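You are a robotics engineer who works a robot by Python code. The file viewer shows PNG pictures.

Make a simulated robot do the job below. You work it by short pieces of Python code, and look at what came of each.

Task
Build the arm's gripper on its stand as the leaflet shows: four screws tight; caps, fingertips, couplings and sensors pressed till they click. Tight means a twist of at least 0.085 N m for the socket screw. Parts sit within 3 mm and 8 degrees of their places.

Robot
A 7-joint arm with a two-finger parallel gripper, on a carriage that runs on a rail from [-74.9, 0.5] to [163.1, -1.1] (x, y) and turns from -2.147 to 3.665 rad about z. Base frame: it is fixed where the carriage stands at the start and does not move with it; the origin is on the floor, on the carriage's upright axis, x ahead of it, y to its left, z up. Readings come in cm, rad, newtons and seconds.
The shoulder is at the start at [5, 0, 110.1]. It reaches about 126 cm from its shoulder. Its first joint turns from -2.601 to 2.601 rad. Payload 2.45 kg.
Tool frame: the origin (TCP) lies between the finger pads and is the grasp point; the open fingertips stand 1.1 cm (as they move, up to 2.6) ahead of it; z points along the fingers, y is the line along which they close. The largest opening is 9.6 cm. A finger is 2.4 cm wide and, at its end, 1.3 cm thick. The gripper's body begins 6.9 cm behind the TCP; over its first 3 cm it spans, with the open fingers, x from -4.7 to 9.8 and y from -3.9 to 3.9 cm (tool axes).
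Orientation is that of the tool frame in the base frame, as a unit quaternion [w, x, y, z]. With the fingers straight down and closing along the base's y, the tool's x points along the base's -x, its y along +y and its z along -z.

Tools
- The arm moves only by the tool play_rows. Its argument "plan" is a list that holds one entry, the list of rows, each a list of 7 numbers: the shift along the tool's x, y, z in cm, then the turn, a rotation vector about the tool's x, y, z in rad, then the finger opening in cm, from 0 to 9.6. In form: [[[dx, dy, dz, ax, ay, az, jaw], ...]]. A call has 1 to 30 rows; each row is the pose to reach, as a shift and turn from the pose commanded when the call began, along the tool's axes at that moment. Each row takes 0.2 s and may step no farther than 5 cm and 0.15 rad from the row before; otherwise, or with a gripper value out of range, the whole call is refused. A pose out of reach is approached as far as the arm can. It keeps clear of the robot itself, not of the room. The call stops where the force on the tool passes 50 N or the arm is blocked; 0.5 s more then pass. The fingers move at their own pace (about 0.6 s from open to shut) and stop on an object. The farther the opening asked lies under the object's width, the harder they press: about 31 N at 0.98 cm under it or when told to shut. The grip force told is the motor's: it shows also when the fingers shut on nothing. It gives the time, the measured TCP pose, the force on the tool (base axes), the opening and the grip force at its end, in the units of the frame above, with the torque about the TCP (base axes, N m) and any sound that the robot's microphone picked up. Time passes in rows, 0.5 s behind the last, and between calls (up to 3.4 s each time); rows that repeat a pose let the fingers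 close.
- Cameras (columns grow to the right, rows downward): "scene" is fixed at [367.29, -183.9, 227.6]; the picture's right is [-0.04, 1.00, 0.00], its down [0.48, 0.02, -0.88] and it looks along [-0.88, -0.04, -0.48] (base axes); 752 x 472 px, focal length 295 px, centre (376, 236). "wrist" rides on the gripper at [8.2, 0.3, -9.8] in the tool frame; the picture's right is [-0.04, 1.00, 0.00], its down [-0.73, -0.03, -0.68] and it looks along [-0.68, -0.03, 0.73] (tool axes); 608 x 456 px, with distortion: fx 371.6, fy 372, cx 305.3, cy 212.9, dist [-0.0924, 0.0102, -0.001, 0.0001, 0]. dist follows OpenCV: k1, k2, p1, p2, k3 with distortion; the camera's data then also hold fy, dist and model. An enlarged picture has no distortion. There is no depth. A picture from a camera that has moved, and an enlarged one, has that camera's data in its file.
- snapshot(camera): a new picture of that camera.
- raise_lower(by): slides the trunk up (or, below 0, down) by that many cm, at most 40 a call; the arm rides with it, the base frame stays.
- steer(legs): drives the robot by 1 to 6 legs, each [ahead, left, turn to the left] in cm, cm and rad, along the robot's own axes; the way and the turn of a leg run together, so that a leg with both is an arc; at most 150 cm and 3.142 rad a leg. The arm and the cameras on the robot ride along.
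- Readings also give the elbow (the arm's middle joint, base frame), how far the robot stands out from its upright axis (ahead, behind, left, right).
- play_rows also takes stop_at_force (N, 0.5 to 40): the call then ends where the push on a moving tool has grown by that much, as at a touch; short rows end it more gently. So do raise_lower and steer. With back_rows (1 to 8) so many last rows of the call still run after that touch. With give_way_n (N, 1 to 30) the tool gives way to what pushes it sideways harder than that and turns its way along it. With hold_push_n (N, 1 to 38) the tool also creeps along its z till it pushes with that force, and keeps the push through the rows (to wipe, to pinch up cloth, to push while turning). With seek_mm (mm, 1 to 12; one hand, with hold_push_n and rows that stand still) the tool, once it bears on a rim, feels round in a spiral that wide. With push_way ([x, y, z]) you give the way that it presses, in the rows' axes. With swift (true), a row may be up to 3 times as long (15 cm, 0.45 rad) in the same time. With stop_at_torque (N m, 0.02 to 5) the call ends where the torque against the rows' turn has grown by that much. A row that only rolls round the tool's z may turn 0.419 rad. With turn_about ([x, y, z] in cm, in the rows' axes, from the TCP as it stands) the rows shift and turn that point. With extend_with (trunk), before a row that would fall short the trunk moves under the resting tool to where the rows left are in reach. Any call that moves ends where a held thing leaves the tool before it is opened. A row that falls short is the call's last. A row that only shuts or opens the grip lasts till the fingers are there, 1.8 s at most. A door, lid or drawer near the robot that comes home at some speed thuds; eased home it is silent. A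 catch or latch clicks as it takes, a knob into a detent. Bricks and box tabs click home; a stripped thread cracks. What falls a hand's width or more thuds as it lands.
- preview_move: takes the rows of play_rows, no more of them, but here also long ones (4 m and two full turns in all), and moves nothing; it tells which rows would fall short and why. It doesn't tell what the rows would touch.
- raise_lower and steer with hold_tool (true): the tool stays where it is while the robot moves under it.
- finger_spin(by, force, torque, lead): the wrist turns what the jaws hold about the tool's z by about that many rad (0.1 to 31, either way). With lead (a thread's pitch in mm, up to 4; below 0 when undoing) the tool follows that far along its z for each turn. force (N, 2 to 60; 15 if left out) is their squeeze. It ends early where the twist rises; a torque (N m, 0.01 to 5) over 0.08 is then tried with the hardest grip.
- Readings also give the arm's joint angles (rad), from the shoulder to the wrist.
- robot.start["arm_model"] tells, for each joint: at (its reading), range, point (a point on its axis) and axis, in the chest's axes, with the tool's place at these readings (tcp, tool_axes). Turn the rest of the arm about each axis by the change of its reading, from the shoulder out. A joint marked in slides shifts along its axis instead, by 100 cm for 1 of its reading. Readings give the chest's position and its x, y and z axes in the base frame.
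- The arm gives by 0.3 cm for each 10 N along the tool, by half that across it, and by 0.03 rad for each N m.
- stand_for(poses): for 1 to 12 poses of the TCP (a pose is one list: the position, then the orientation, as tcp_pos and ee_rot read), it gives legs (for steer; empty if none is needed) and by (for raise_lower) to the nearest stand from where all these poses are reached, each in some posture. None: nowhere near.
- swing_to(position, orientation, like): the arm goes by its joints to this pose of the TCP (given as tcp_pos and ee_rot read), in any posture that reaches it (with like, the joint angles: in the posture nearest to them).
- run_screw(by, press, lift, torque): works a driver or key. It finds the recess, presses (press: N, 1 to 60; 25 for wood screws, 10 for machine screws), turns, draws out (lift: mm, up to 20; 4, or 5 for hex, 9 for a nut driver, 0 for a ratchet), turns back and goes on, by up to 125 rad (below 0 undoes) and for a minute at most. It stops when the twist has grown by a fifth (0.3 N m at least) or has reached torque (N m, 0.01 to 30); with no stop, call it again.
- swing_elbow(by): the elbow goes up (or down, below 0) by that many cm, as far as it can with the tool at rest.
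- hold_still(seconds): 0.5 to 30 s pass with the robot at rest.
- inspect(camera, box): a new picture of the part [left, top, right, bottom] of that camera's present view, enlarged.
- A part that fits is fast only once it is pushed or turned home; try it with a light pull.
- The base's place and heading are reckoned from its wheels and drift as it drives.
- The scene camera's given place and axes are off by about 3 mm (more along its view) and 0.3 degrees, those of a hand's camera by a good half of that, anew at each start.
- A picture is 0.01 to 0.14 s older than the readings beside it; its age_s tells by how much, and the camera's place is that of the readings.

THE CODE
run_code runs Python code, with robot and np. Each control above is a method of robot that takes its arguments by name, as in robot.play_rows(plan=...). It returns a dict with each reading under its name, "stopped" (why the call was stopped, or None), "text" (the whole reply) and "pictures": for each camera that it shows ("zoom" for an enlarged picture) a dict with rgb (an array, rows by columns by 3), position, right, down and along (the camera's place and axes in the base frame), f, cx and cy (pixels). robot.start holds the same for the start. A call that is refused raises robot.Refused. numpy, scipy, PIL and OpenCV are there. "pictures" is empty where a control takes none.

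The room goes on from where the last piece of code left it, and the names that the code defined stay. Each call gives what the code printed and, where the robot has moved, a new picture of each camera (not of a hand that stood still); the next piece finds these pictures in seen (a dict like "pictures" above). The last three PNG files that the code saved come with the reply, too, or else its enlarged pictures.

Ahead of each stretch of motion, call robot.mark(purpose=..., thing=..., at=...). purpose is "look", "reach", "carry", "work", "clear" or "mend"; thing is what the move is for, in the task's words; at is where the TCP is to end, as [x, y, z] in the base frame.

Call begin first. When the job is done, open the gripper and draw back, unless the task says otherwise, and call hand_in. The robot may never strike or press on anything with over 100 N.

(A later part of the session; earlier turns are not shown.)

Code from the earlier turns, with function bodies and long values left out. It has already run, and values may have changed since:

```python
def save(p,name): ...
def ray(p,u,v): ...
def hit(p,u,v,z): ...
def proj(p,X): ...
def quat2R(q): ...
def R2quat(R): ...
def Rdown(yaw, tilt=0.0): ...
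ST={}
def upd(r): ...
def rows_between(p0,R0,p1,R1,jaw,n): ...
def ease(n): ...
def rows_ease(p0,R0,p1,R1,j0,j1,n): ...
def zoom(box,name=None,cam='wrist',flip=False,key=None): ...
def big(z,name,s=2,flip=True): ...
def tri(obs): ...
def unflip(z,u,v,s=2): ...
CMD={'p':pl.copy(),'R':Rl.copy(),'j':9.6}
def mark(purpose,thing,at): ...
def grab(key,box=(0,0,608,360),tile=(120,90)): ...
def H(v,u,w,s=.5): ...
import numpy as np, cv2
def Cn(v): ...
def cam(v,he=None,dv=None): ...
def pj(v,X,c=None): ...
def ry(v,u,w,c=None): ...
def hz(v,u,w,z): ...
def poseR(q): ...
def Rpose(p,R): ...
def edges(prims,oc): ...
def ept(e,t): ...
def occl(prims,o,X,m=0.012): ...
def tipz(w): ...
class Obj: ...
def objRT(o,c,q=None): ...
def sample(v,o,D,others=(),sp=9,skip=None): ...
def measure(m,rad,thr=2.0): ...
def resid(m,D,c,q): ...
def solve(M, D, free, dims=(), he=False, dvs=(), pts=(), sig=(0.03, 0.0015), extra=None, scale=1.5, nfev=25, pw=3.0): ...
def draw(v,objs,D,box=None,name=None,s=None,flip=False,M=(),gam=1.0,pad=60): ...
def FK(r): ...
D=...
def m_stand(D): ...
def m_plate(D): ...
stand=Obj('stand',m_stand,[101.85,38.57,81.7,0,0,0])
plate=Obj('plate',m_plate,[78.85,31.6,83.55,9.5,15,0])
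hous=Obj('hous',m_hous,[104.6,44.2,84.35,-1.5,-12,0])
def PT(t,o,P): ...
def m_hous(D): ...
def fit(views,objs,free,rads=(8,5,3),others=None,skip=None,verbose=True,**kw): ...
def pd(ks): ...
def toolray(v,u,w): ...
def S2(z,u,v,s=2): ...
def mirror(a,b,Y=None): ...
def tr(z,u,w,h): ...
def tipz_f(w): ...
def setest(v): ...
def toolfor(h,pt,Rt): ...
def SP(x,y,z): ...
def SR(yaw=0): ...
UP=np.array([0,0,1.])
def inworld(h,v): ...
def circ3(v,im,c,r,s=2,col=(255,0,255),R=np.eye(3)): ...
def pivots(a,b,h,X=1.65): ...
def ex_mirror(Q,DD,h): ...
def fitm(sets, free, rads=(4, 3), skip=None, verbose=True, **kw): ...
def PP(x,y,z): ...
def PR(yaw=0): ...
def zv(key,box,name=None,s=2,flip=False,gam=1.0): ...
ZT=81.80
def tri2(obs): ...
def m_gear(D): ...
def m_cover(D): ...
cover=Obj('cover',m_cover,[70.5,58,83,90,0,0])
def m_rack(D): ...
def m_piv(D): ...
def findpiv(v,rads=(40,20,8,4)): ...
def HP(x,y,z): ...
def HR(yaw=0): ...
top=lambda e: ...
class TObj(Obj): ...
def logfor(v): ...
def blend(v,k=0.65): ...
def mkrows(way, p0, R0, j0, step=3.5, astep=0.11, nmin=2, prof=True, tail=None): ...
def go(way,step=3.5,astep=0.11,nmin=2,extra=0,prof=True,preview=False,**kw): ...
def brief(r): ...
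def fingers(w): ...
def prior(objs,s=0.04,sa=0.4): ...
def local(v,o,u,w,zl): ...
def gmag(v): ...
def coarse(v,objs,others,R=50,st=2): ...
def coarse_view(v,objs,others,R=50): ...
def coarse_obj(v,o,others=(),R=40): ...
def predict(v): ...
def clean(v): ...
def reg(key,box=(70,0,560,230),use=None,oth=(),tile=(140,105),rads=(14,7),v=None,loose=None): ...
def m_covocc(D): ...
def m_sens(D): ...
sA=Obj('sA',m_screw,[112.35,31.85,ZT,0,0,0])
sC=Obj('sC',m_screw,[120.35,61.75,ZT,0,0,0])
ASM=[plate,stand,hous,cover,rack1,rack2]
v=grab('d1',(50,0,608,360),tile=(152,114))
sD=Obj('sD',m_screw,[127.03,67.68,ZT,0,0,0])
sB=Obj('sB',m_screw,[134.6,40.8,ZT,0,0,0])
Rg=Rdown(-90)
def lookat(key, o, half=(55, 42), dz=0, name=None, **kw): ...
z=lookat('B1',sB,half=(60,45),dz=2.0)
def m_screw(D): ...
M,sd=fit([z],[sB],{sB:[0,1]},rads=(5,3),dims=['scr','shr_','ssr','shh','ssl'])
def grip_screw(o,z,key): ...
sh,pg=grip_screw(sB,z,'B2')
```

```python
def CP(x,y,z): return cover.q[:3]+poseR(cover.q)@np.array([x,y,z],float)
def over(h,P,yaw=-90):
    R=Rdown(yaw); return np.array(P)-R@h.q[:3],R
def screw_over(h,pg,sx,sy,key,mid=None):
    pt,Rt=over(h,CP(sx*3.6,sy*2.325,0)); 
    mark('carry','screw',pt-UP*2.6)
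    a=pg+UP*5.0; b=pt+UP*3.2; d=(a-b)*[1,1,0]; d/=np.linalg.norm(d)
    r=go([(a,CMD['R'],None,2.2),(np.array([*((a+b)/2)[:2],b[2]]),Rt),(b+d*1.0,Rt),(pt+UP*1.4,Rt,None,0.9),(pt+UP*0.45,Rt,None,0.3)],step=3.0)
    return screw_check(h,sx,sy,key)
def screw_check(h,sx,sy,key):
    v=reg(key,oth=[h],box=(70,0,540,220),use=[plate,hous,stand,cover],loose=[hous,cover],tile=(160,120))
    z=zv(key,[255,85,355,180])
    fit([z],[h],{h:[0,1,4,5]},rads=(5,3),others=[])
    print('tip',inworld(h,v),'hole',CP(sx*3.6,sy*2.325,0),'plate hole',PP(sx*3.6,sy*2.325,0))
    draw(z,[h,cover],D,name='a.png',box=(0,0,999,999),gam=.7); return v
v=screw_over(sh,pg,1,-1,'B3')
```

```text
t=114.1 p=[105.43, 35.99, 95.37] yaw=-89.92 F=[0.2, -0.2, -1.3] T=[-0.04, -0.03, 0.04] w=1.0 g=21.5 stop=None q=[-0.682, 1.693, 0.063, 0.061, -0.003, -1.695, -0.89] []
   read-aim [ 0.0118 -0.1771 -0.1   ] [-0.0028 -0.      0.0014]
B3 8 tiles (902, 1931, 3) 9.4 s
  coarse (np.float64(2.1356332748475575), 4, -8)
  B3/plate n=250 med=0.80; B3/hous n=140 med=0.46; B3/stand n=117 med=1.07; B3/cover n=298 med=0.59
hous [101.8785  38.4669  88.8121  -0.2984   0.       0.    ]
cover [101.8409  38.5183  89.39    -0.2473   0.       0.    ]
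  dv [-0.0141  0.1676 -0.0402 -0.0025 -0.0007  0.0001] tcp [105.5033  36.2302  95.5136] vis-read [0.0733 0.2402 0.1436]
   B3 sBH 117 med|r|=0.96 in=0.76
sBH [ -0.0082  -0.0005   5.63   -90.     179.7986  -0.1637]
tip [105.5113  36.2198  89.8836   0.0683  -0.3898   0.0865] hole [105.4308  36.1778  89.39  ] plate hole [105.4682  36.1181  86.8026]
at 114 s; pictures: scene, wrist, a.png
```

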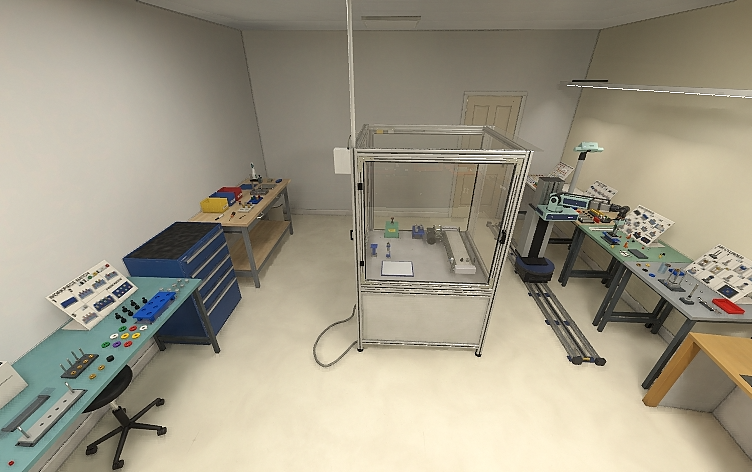

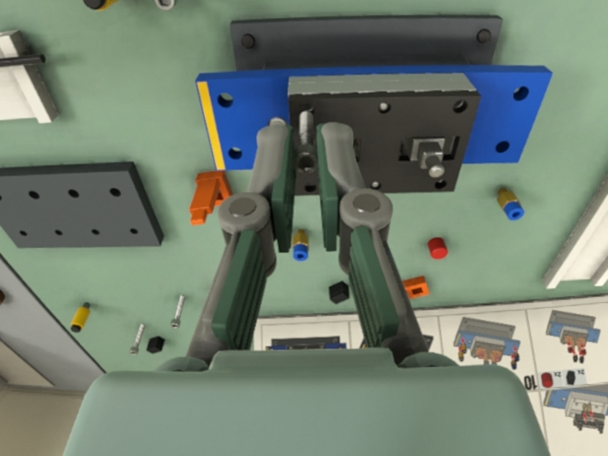

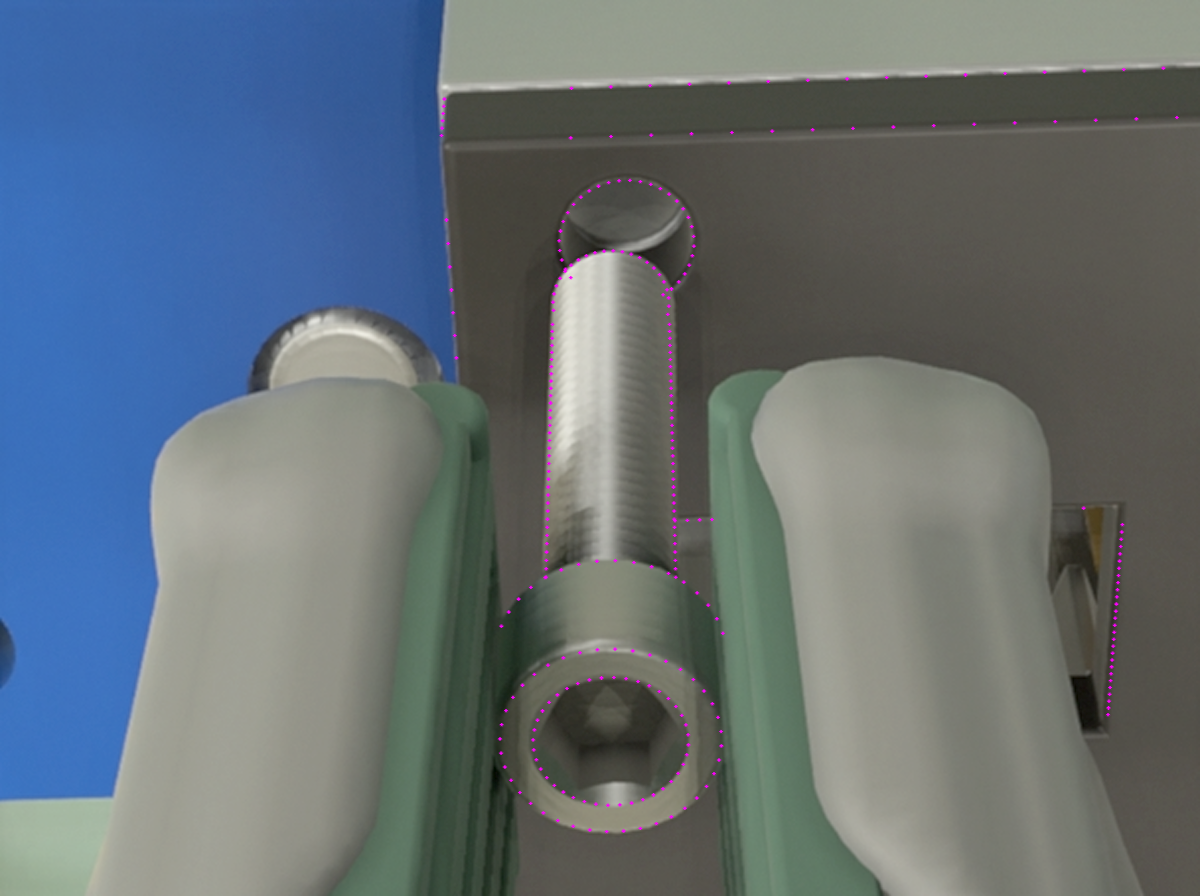

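```python
v=reg('B3',v=v,oth=[sh],use=[plate,hous,stand,cover],loose=[plate,hous,cover],rads=(6,))
def screw_in(h,v,sx,sy):
    P=0.7*CP(sx*3.6,sy*2.325,0)+0.3*HP(sx*3.6,sy*2.325,0.58); print('tip',inworld(h,v)[:3],'aim',P)
    blend(v,0.9)
    pt,Rt=over(h,P); p2,_=over(h,[*(0.5*HP(sx*3.6,sy*2.325,0)+0.5*PP(sx*3.6,sy*2.325,0))[:2],86.8])
    r=go([(pt+UP*0.25,Rt,None,0.1),(pt-UP*0.3,Rt,None,0.15),(p2+UP*1.2,Rt,None,0.35),(p2-UP*0.15,Rt,None,0.3)],prof=False,stop_at_force=5)
    print('tip z about',ST['p'][2]-h.q[2]); return r
r=screw_in(sh,v,1,-1)
z=zv('B4',[240,85,370,183],'a.png',gam=.7)
```

```text
coarse (np.float64(2.1368698939088224), 4, -6)
  B3/plate n=250 med=0.25; B3/hous n=140 med=0.49; B3/stand n=116 med=0.53; B3/cover n=297 med=0.57
plate [101.876   38.4185  86.8026  -0.2323   0.       0.    ]
hous [101.8797  38.4364  88.8121  -0.3196   0.       0.    ]
cover [101.8436  38.4823  89.39    -0.2233   0.       0.    ]
  dv [-0.0114  0.1221 -0.057   0.0003 -0.0004  0.0006] tcp [105.506   36.1847  95.4967] vis-read [0.076  0.1947 0.1267]
tip [105.5123  36.1904  89.8667] aim [105.4442  36.1277  89.3906]
est-cmd [0.0878 0.0176 0.0267] [-0.0004 -0.001   0.0017]
t=117.3 p=[105.5, 35.89, 92.46] yaw=-89.92 F=[2.4, -0.7, -0.4] T=[0.01, -0.05, 0.01] w=1.0 g=20.5 stop=None q=[-0.682, 1.639, 0.061, 0.059, -0.005, -1.639, -0.888] []
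   read-aim [ 0.0338 -0.1869  0.18  ] [-0.0042 -0.0014  0.0014]
tip z about 86.83
at 117 s; pictures: scene, wrist, a.png
```

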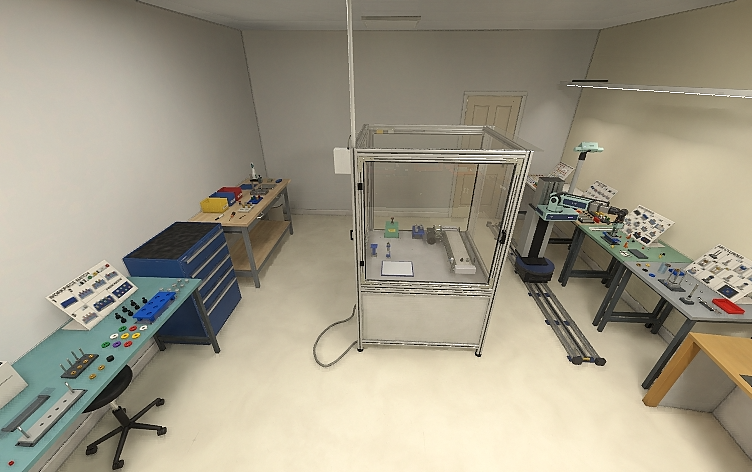

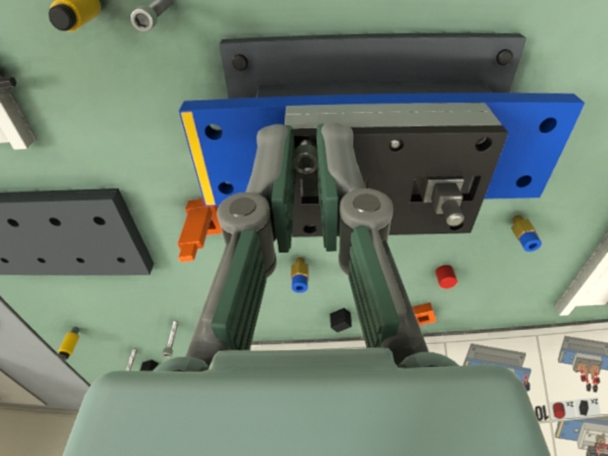

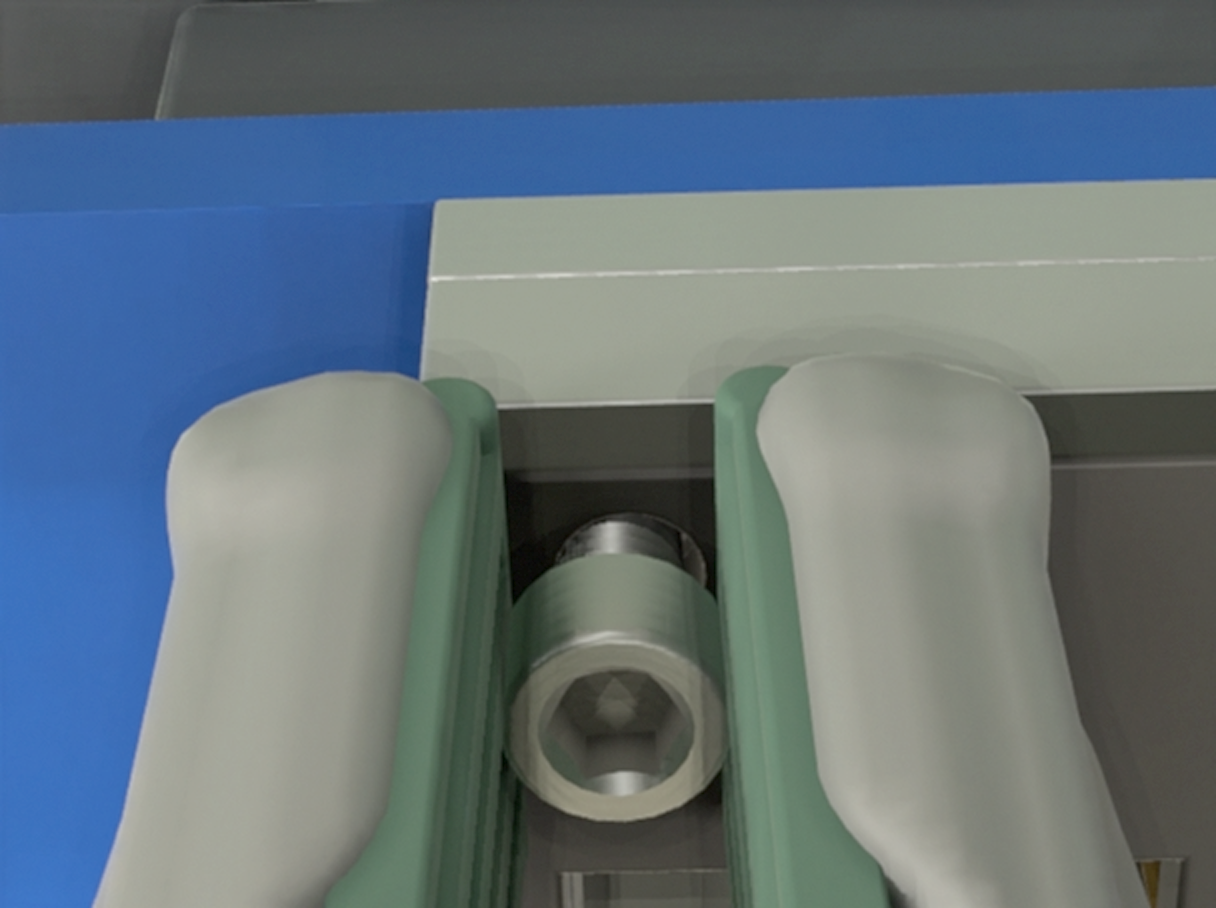

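```python
PLACED={}
def screw_leave_and_reach(o,sx,sy,key,name):
    p0=CMD['p'].copy(); R0=CMD['R'].copy()
    mark('clear','screw',p0+UP*3)
    go([(p0,R0,2.0)],nmin=1,extra=1)
    if o is None: return
    Rg=Rdown(-90); pg=o.q[:3]+UP*(3.15-0.12+2.6)
    mark('reach',name,pg)
    a=np.array([*p0[:2],95.2]); d=(pg-a)*[1,1,0]; L=np.linalg.norm(d); d/=L
    go([(a,R0,2.0,1.5),(a+d*min(L*0.7,9)+UP*0.3,Rg,2.0),(pg+UP*4.0,Rg,2.0),(pg+UP*2.2,Rg,2.0,0.6)],step=2.8)
    z=lookat(key,o,half=(60,45),dz=2.0)
    print(coarse_obj(z,o,R=40)); fit([z],[o],{o:[0,1]},rads=(4,3)); draw(z,[o],D,name='a.png'); return z
z=screw_leave_and_reach(sA,1,-1,'A1','second screw')
```

```text
t=118.1 p=[105.28, 35.96, 92.27] yaw=-90.00 F=[-0.8, 0.4, 0.7] T=[0.0, 0.0, -0.03] w=1.98 g=0.1 stop=None q=[-0.684, 1.639, 0.059, 0.059, -0.005, -1.639, -0.888] ['mean force: [1.25, -0.4, -0.16]']
   read-aim [-0.1862 -0.1169 -0.01  ] [-0.0071 -0.0042 -0.    ]
t=120.5 p=[112.18, 31.7, 89.5] yaw=-90.00 F=[-0.9, 0.4, 0.3] T=[-0.01, 0.01, 0.01] w=1.98 g=0.1 stop=None q=[-0.557, 1.59, 0.075, 0.073, -0.002, -1.592, -1.014] []
   read-aim [-0.14 -0.11 -0.13] [-0.0014  0.0014 -0.    ]
(np.float64(2.300450714173904), -2, 6)
   A1 sA 122 med|r|=0.64 in=0.88
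sA [112.3397  31.8705  81.8      0.       0.       0.    ]
at 121 s; pictures: scene, wrist, a.png
```

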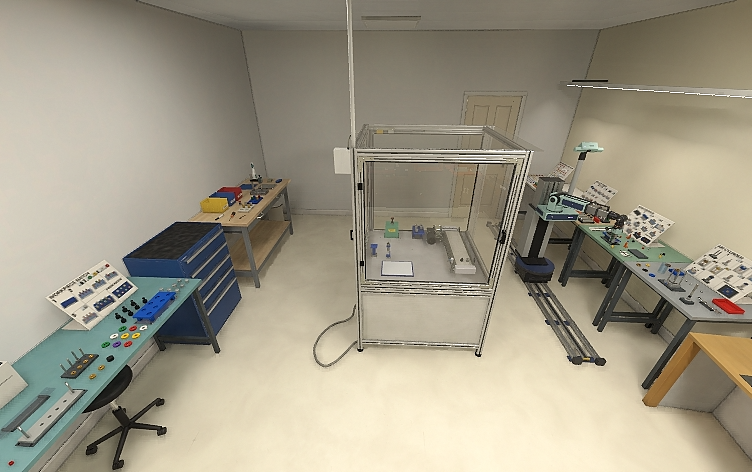

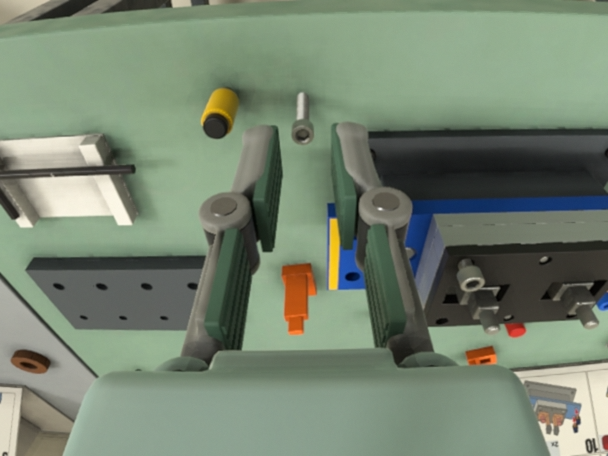

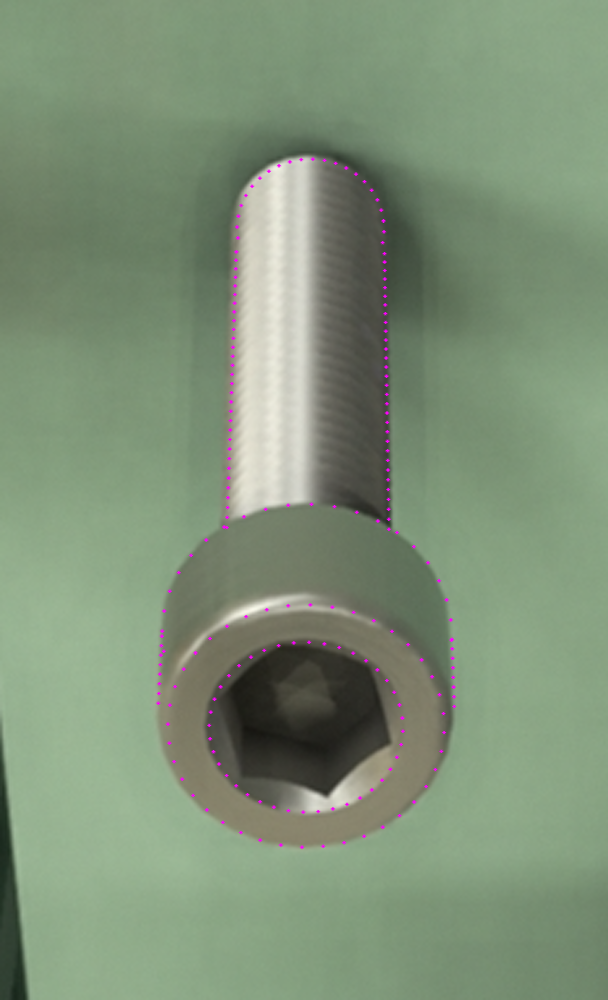

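```python
vA=grab('A1',(170,60,608,350),tile=(152,114))
s1=Obj('s1',m_screw,[*PP(3.6,-2.325,0),0,0,0])
vv=dict(vA); vv['key']='A1x'; DV['A1x']=DV['A1'].copy()
print(coarse_view(vv,[plate,stand,hous],ASM,R=30)); fit([vv],[plate,stand,hous,cover],{},rads=(8,4),dvs=[vv],others=ASM,sig=(0.3,0.002))
fit([vv],[s1],{s1:[0,1,2]},rads=(8,4),others=ASM,extra=lambda Q,DD,h:(Q[s1][:2]-PP(3.6,-2.325,0)[:2])/0.03); draw(vv,[s1,cover],D,name='b.png',gam=.7)
sh,pg=grip_screw(sA,z,'A2')
v=screw_over(sh,pg,-1,-1,'A3')
```

```text
A1 12 tiles (1281, 1876, 3) 21.6 s
(np.float64(2.028752628750838), -6, 2)
   A1x plate 125 med|r|=1.34 in=0.53
   A1x stand 139 med|r|=0.57 in=0.92
   A1x hous 261 med|r|=1.42 in=0.54
   A1x cover 319 med|r|=0.92 in=0.72
   A1x s1 70 med|r|=0.35 in=0.80
s1 [105.4866  36.0846  86.786    0.       0.       0.    ]
est-cmd [-0.132   0.0047 -0.1014] [-0.0014 -0.0005 -0.0023]
t=121.8 p=[112.32, 31.54, 87.5] yaw=-90.00 F=[-0.2, 0.3, 0.3] T=[0.02, 0.02, -0.03] w=1.98 g=0.0 stop=None q=[-0.555, 1.555, 0.075, 0.075, -0.002, -1.557, -1.016] []
   read-aim [-0.0197 -0.3305  0.07  ] [-0.0014  0.0014 -0.    ]
t=123.0 p=[112.32, 31.54, 87.49] yaw=-90.00 F=[0.4, 0.5, -0.4] T=[0.0, -0.01, 0.02] w=0.97 g=20.8 stop=None q=[-0.555, 1.555, 0.075, 0.075, -0.002, -1.557, -1.016] ['mean force: [-0.01, -0.07, -0.16]']
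   read-aim [-0.0197 -0.3305  0.06  ] [-0.0014  0.0014 -0.    ]
(np.float64(2.209316220989162), 2, 0)
   A2 sAH 122 med|r|=0.83 in=0.76
sAH [  0.0104  -0.0075   5.63   -90.     180.       0.    ]
t=126.0 p=[98.28, 36.06, 95.57] yaw=-90.00 F=[-0.4, -0.1, -0.8] T=[-0.01, -0.01, -0.03] w=0.97 g=20.0 stop=None q=[-0.768, 1.707, 0.035, 0.035, -0.002, -1.709, -0.803] []
   read-aim [ 0.053  -0.1217  0.1   ] [-0.0014  0.0014 -0.    ]
A3 8 tiles (902, 1931, 3) 11.6 s
  coarse (np.float64(2.064701244845608), 0, -6)
  A3/plate n=264 med=0.51; A3/hous n=176 med=0.57; A3/stand n=117 med=0.59; A3/cover n=275 med=0.30
hous [101.856   38.4078  88.8121  -0.4872   0.       0.    ]
cover [101.8385  38.4262  89.39    -0.4704   0.       0.    ]
  dv [-0.0219  0.1783  0.1596  0.0012 -0.0019  0.0028] tcp [98.2129 36.1486 95.613 ] vis-read [-0.0671  0.0886  0.043 ]
   A3 sAH 115 med|r|=0.95 in=0.71
sAH [ -0.0271   0.0099   5.63   -90.     180.5834  -0.3622]
tip [98.2096 36.1709 89.983   0.147   0.5348  0.2935] hole [98.2195 36.1308 89.39  ] plate hole [98.2666 36.1081 86.8026]
at 126 s; pictures: scene, wrist, b.png, a.png
```

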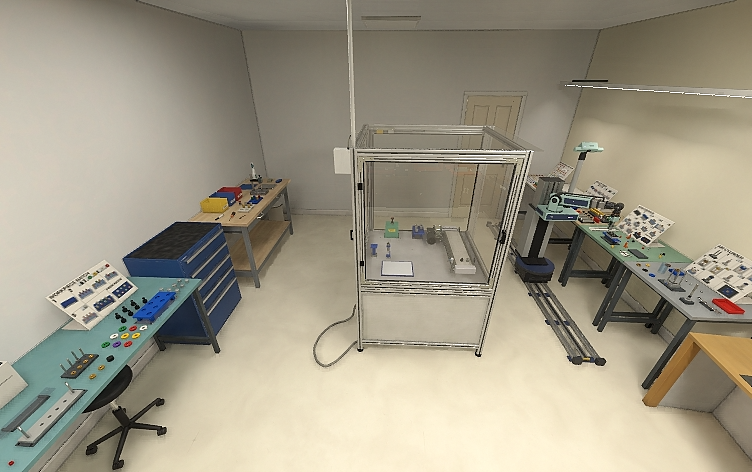

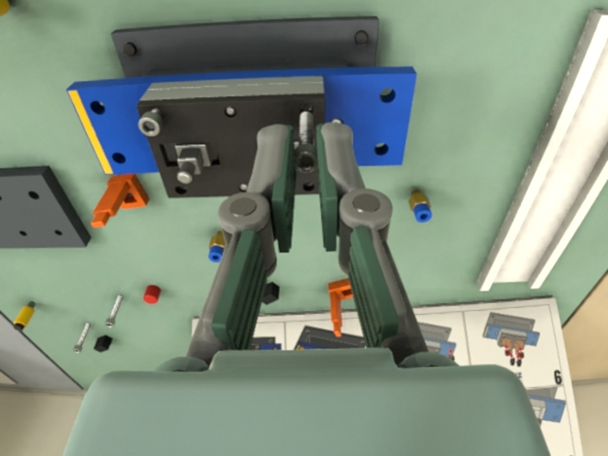

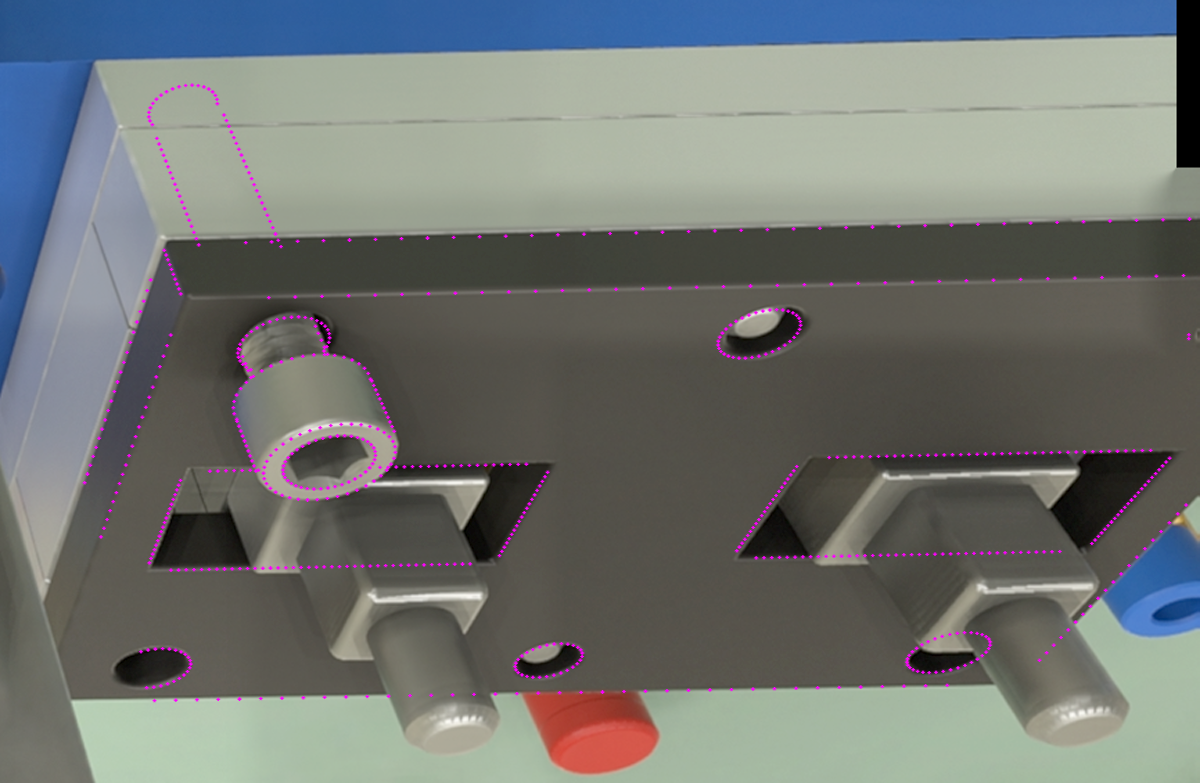

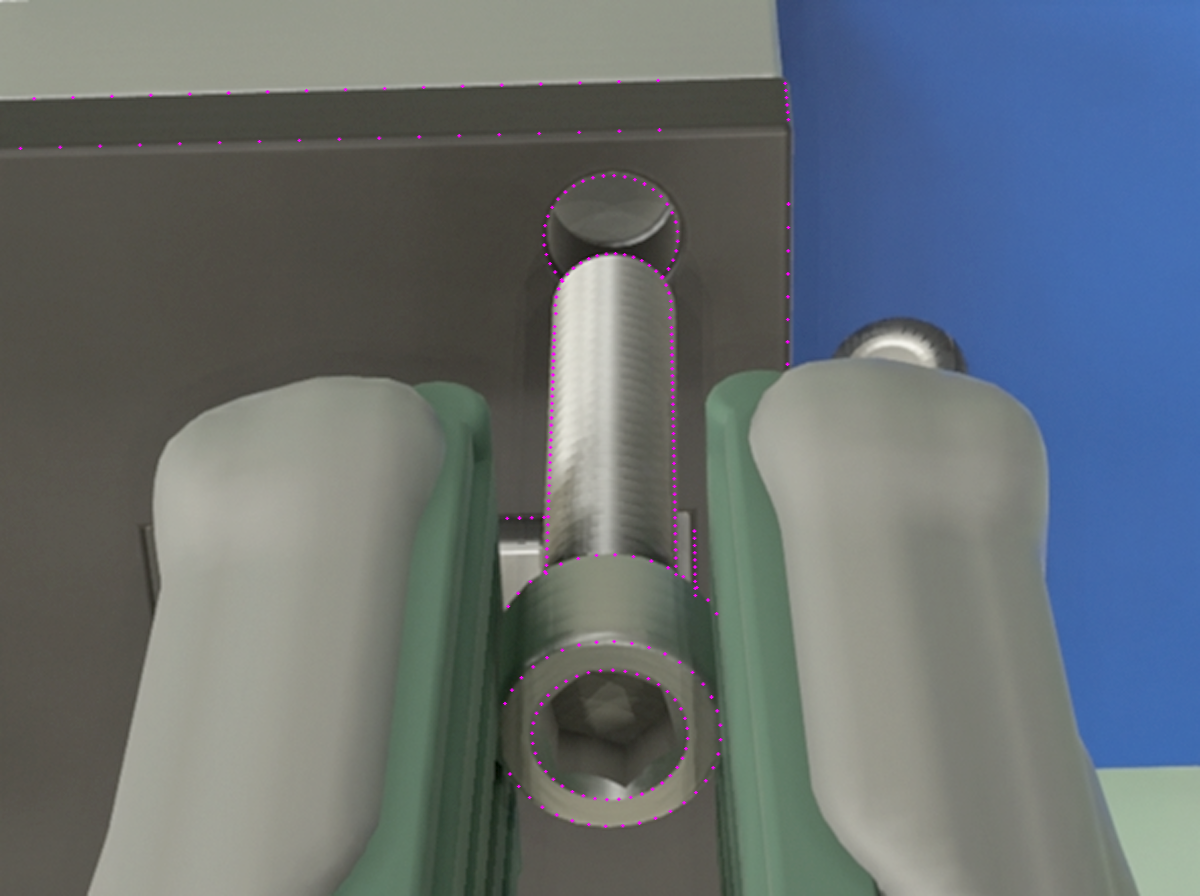

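```python
def screw_check(h,sx,sy,key):
    v=reg(key,oth=[h],box=(70,0,540,220),use=[plate,hous,stand,cover],loose=[plate,hous,cover],tile=(160,120))
    z=zv(key,[255,85,355,180])
    fit([z],[h],{h:[0,1,4,5]},rads=(5,3),others=[])
    print('tip',inworld(h,v),'hole',CP(sx*3.6,sy*2.325,0),'plate hole',PP(sx*3.6,sy*2.325,0))
    draw(z,[h,cover],D,name='a.png',box=(0,0,999,999),gam=.7); return v
v=reg('A3',v=v,oth=[sh],use=[plate,hous,stand,cover],loose=[plate,hous,cover],rads=(6,))
r=screw_in(sh,v,-1,-1)
z=zv('A4',[240,85,370,183],'b.png',gam=.7)
if ST['p'][2]<92.65:
    z=screw_leave_and_reach(sC,-1,-1,'C1','third screw')
```

```text
coarse (np.float64(2.265333953720346), 0, -6)
  A3/plate n=264 med=0.21; A3/hous n=176 med=0.60; A3/stand n=119 med=0.58; A3/cover n=275 med=0.55
plate [101.8744  38.417   86.8026  -0.3988   0.       0.    ]
hous [101.8432  38.4037  88.8121  -0.6042   0.       0.    ]
cover [101.8219  38.418   89.39    -0.5902   0.       0.    ]
  dv [-0.0203  0.1914  0.1371  0.0012 -0.0003  0.0011] tcp [98.2145 36.1617 95.5905] vis-read [-0.0655  0.1017  0.0205]
tip [98.2019 36.1845 89.9604] aim [98.2044 36.1262 89.3906]
est-cmd [-0.0126 -0.02    0.1205] [-0.0008  0.0005  0.0009]
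t=129.5 p=[98.38, 36.06, 92.48] yaw=-90.00 F=[0.7, 2.4, 2.6] T=[-0.01, 0.0, 0.03] w=0.97 g=20.3 stop=None q=[-0.766, 1.646, 0.033, 0.033, 0.0, -1.646, -0.805] []
   read-aim [ 0.1315 -0.0299  0.2   ] [ 0.  0. -0.]
tip z about 86.85000000000001
t=130.7 p=[98.37, 36.06, 92.48] yaw=-90.00 F=[-0.1, -0.1, 0.2] T=[0.0, -0.04, 0.0] w=1.97 g=0.0 stop=None q=[-0.768, 1.646, 0.033, 0.033, 0.0, -1.648, -0.805] ['mean force: [-0.25, 0.16, -0.14]']
   read-aim [ 0.1215 -0.0299  0.2   ] [-0.0014  0.0014 -0.    ]
t=134.7 p=[120.09, 61.44, 89.51] yaw=-90.00 F=[-0.2, 0.1, 0.4] T=[0.0, 0.01, 0.01] w=1.97 g=0.2 stop=None q=[-0.805, 1.585, 0.201, 0.199, 0.0, -1.585, -0.768] []
   read-aim [-0.06 -0.11 -0.12] [-0.0014  0.0014 -0.    ]
(np.float64(2.1647306648667497), 8, 4)
   C1 sC 118 med|r|=0.72 in=0.82
sC [120.0745  61.5854  81.8      0.       0.       0.    ]
at 135 s; pictures: scene, wrist, b.png, a.png
```

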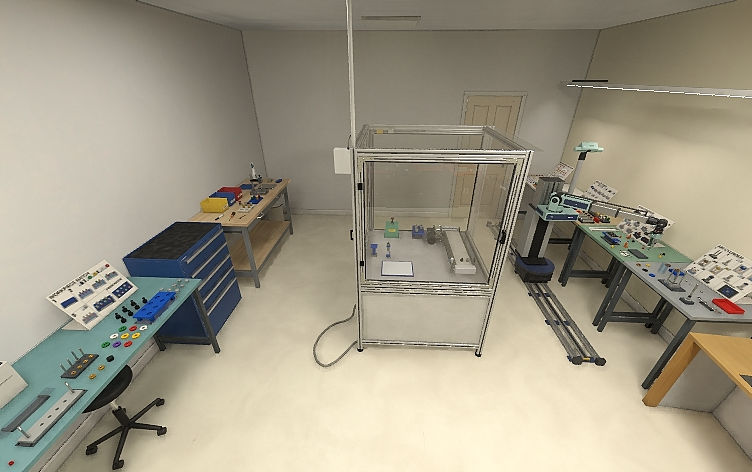

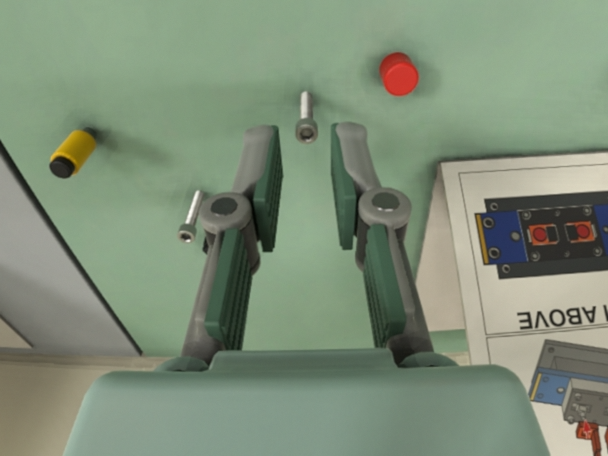

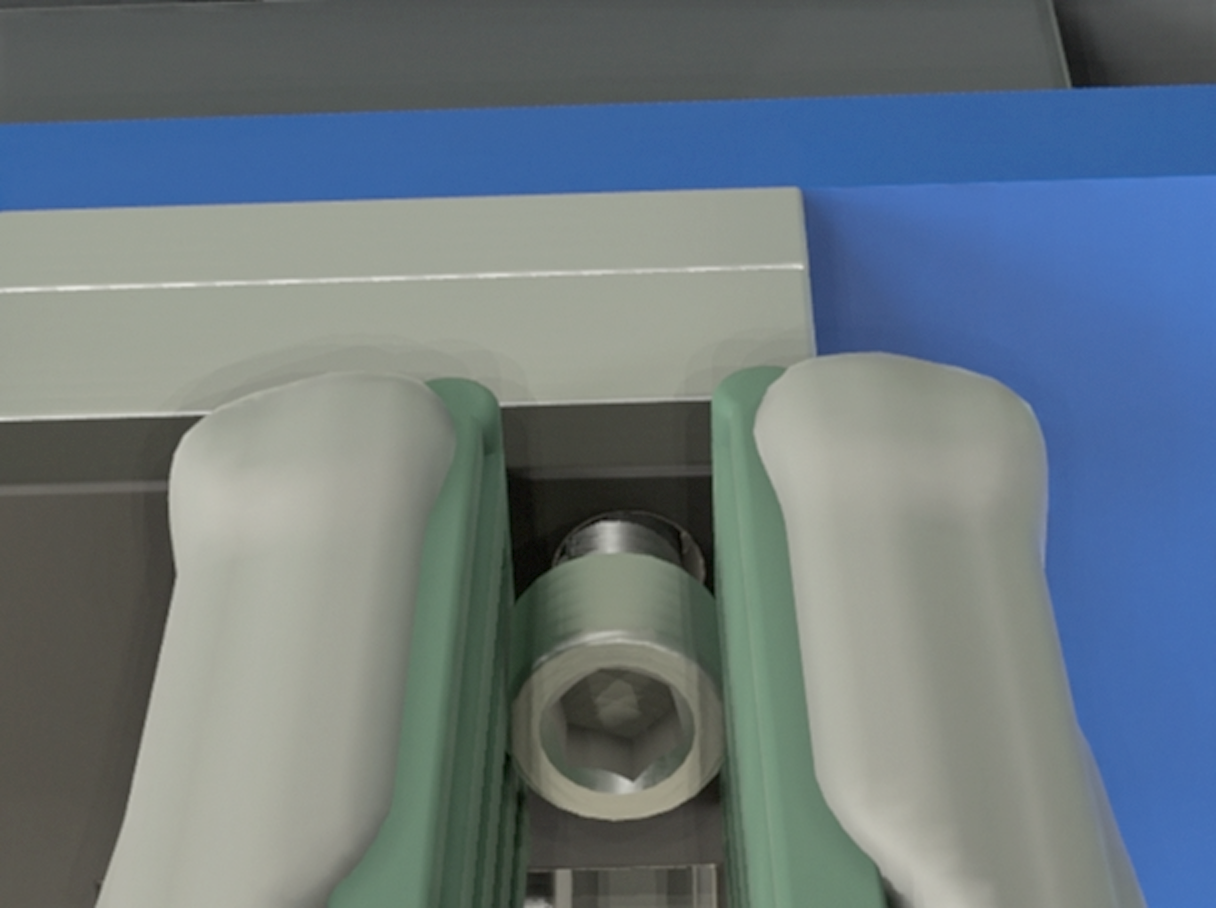

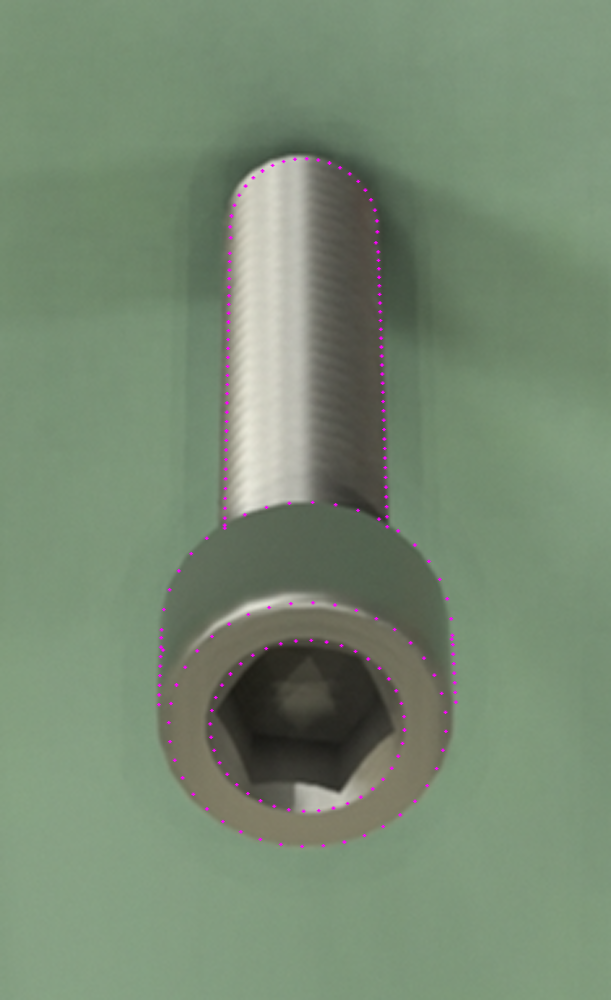

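```python
zsen2=zv('C1',[30,105,130,195],'b.png'); zred2=zv('C1',[355,40,445,108]); zD=zv('C1',[150,175,250,260])
print(coarse_obj(zD,sD,R=30),sD.q)
sh,pg=grip_screw(sC,z,'C2')
v=screw_over(sh,pg,-1,1,'C3')
```

```text
(np.float64(2.1950652325567237), 8, -2) [126.9292  67.6539  81.8      0.       0.       0.    ]
est-cmd [-0.0474  0.0297 -0.0992] [-0.0021 -0.0002 -0.0008]
t=136.1 p=[120.16, 61.5, 87.4] yaw=-90.00 F=[-0.3, -0.2, -1.2] T=[-0.02, -0.01, 0.02] w=1.97 g=0.1 stop=None q=[-0.805, 1.559, 0.201, 0.201, 0.0, -1.56, -0.766] []
   read-aim [ 0.0855 -0.0854 -0.03  ] [-0.0014  0.0014 -0.    ]
t=137.1 p=[120.16, 61.5, 87.39] yaw=-90.00 F=[-0.7, 0.0, -0.3] T=[-0.02, 0.01, -0.03] w=0.94 g=21.2 stop=None q=[-0.805, 1.559, 0.201, 0.201, 0.0, -1.56, -0.766] ['mean force: [0.48, -0.15, -0.03]']
   read-aim [ 0.0855 -0.0854 -0.04  ] [-0.0014  0.0014 -0.    ]
(np.float64(2.3479866138621333), 2, -4)
   C2 sCH 118 med|r|=0.65 in=0.75
sCH [  0.0374  -0.0075   5.63   -90.     180.       0.    ]
t=141.1 p=[98.32, 40.59, 95.54] yaw=-90.00 F=[-0.6, -0.5, -0.3] T=[0.0, -0.01, 0.0] w=0.94 g=21.5 stop=None q=[-0.826, 1.696, 0.052, 0.051, 0.0, -1.698, -0.745] []
   read-aim [ 0.0814 -0.2274  0.07  ] [-0.0014  0.0014 -0.    ]
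C3 8 tiles (902, 1931, 3) 12.2 s
  coarse (np.float64(2.3659478959695335), 2, 0)
  C3/plate n=164 med=0.17; C3/cover n=363 med=0.67
plate [101.8731  38.4357  86.8026  -0.4858   0.       0.    ]
hous [101.8432  38.4037  88.8121  -0.6042   0.       0.    ]
cover [101.823   38.398   89.39    -0.5308   0.       0.    ]
  dv [ 0.0105  0.0717  0.0823 -0.0002 -0.0004  0.    ] tcp [98.2857 40.7505 95.4798] vis-read [-0.0343  0.1605 -0.0602]
   C3 sCH 112 med|r|=0.55 in=0.79
sCH [  0.057   -0.0025   5.63   -90.     179.6789  -0.1389]
tip [98.2889 40.6974 89.8498 -0.0519 -0.2815  0.1312] hole [98.2447 40.7563 89.39  ] plate hole [98.293  40.7911 86.8026]
at 141 s; pictures: scene, wrist, b.png, a.png
```

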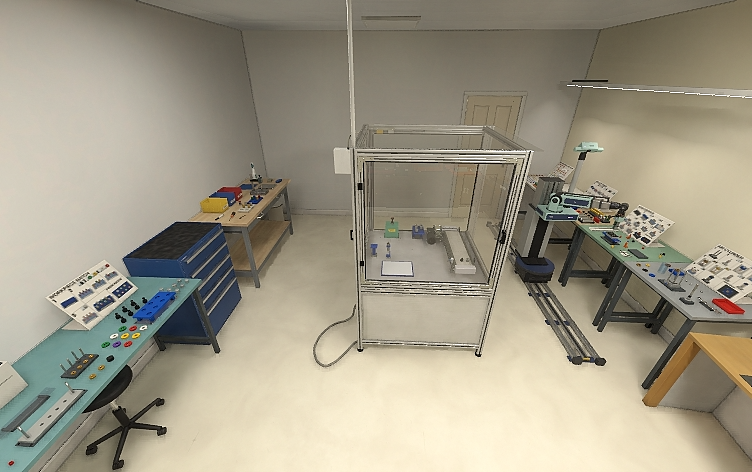

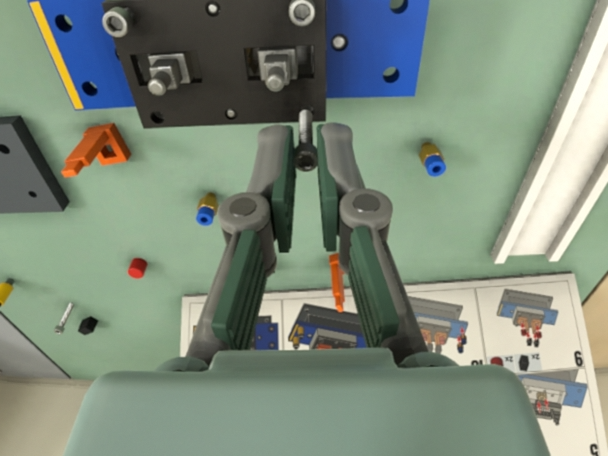

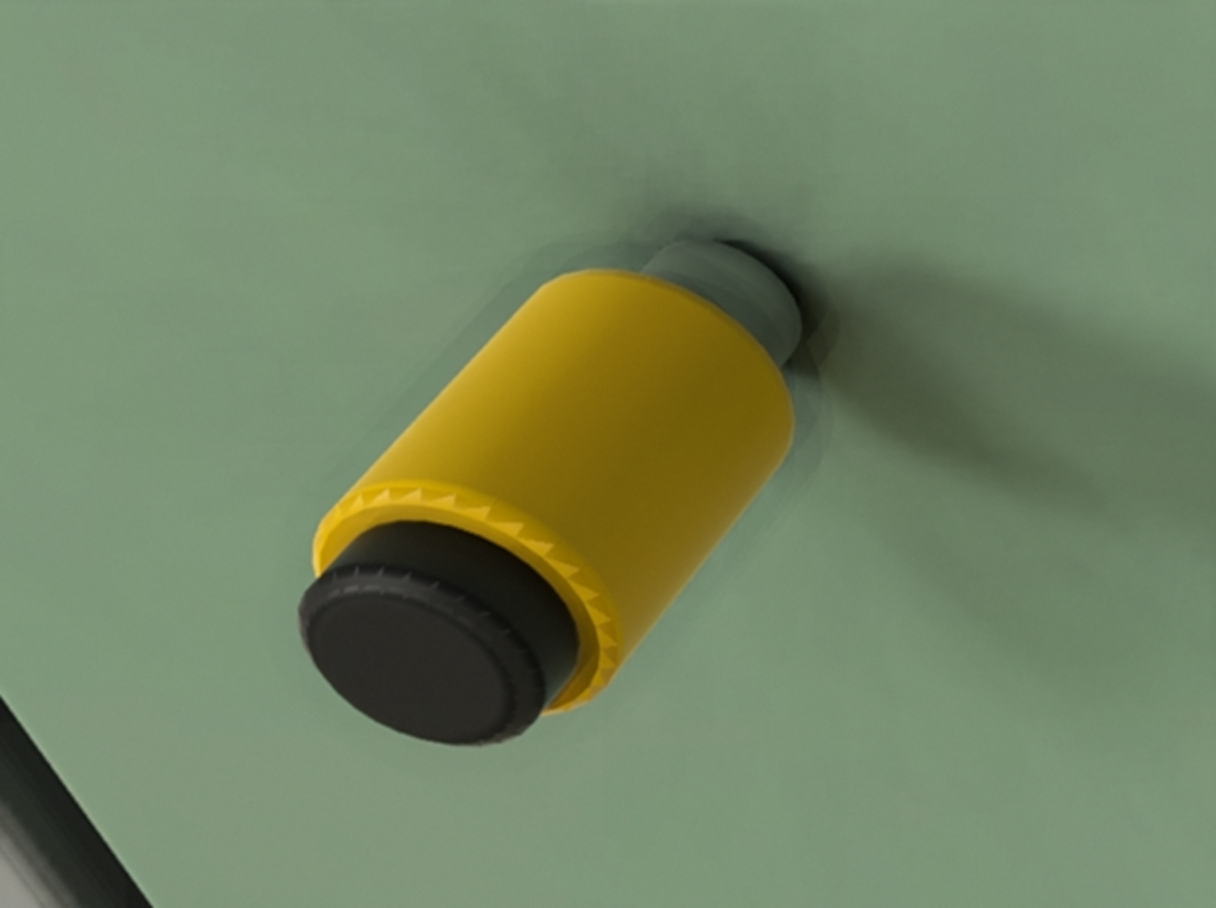

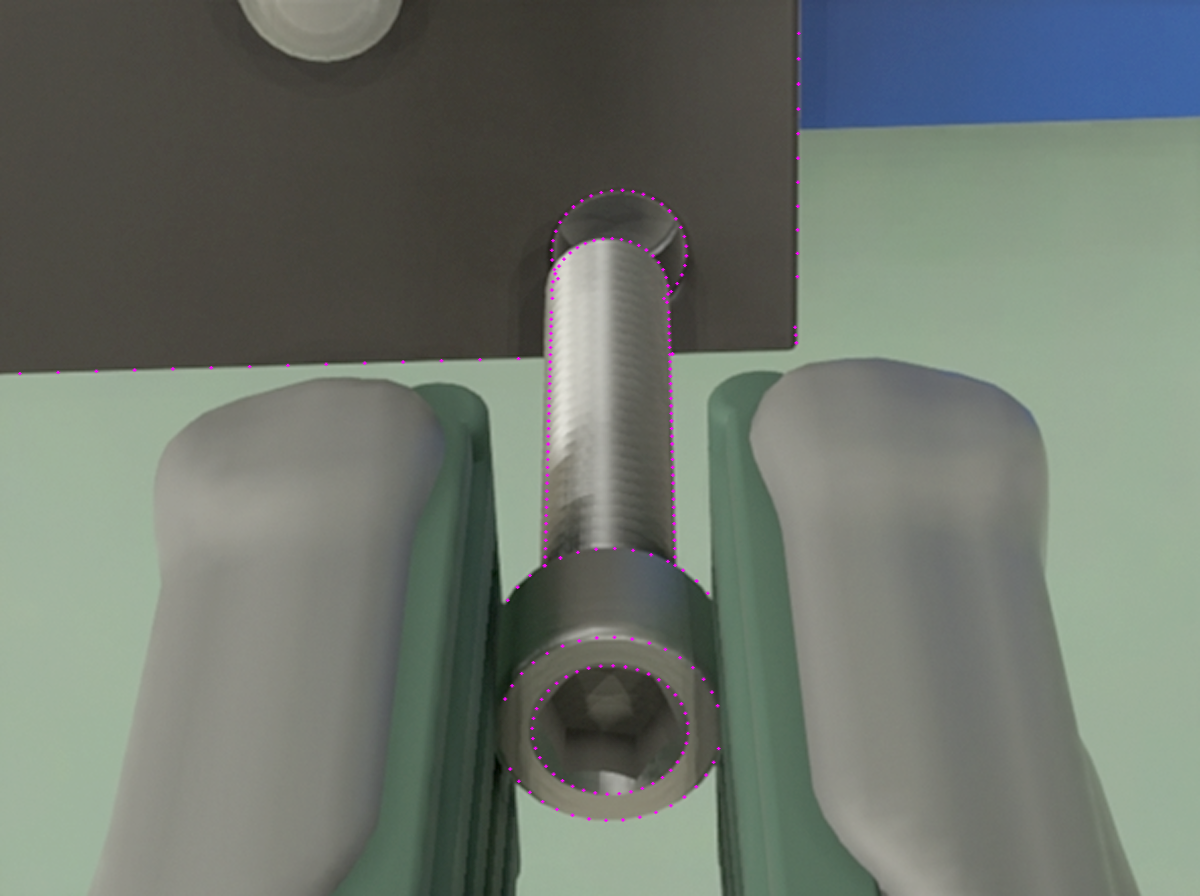

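```python
r=screw_in(sh,v,-1,1)
z=zv('C4',[240,85,370,183],'b.png',gam=.7)
if ST['p'][2]<92.65:
    z=screw_leave_and_reach(sD,-1,1,'D1','fourth screw')
```

```text
tip [98.2889 40.6974 89.8498] aim [98.2517 40.7594 89.3906]
est-cmd [ 0.0472 -0.0669  0.0098] [ 0.0007 -0.0001 -0.0009]
t=144.4 p=[98.25, 40.68, 92.39] yaw=-90.00 F=[-0.4, 1.0, 0.6] T=[0.03, -0.01, 0.02] w=0.94 g=21.1 stop=None q=[-0.827, 1.642, 0.051, 0.051, 0.0, -1.642, -0.745] []
   read-aim [-0.028  -0.1559  0.11  ] [-0.0014  0.0014 -0.    ]
tip z about 86.76
t=145.1 p=[98.26, 40.57, 92.37] yaw=-90.00 F=[0.7, -0.2, -0.1] T=[-0.01, 0.01, -0.02] w=1.94 g=0.0 stop=None q=[-0.827, 1.641, 0.051, 0.051, 0.0, -1.641, -0.745] ['mean force: [0.28, 0.57, -0.12]']
   read-aim [-0.018  -0.2659  0.09  ] [-0.0014  0.0014 -0.    ]
t=149.5 p=[127.09, 67.48, 89.61] yaw=-90.00 F=[-0.6, -0.6, 0.5] T=[-0.01, -0.01, -0.01] w=1.94 g=0.2 stop=None q=[-0.796, 1.585, 0.246, 0.246, 0.0, -1.587, -0.777] []
   read-aim [ 0.1608 -0.1739 -0.02  ] [-0.0014  0.0014 -0.    ]
(np.float64(2.060230722121095), -4, 2)
   D1 sD 116 med|r|=0.71 in=0.83
sD [126.9728  67.6674  81.8      0.       0.       0.    ]
at 149 s; pictures: scene, wrist, b.png, a.png
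```

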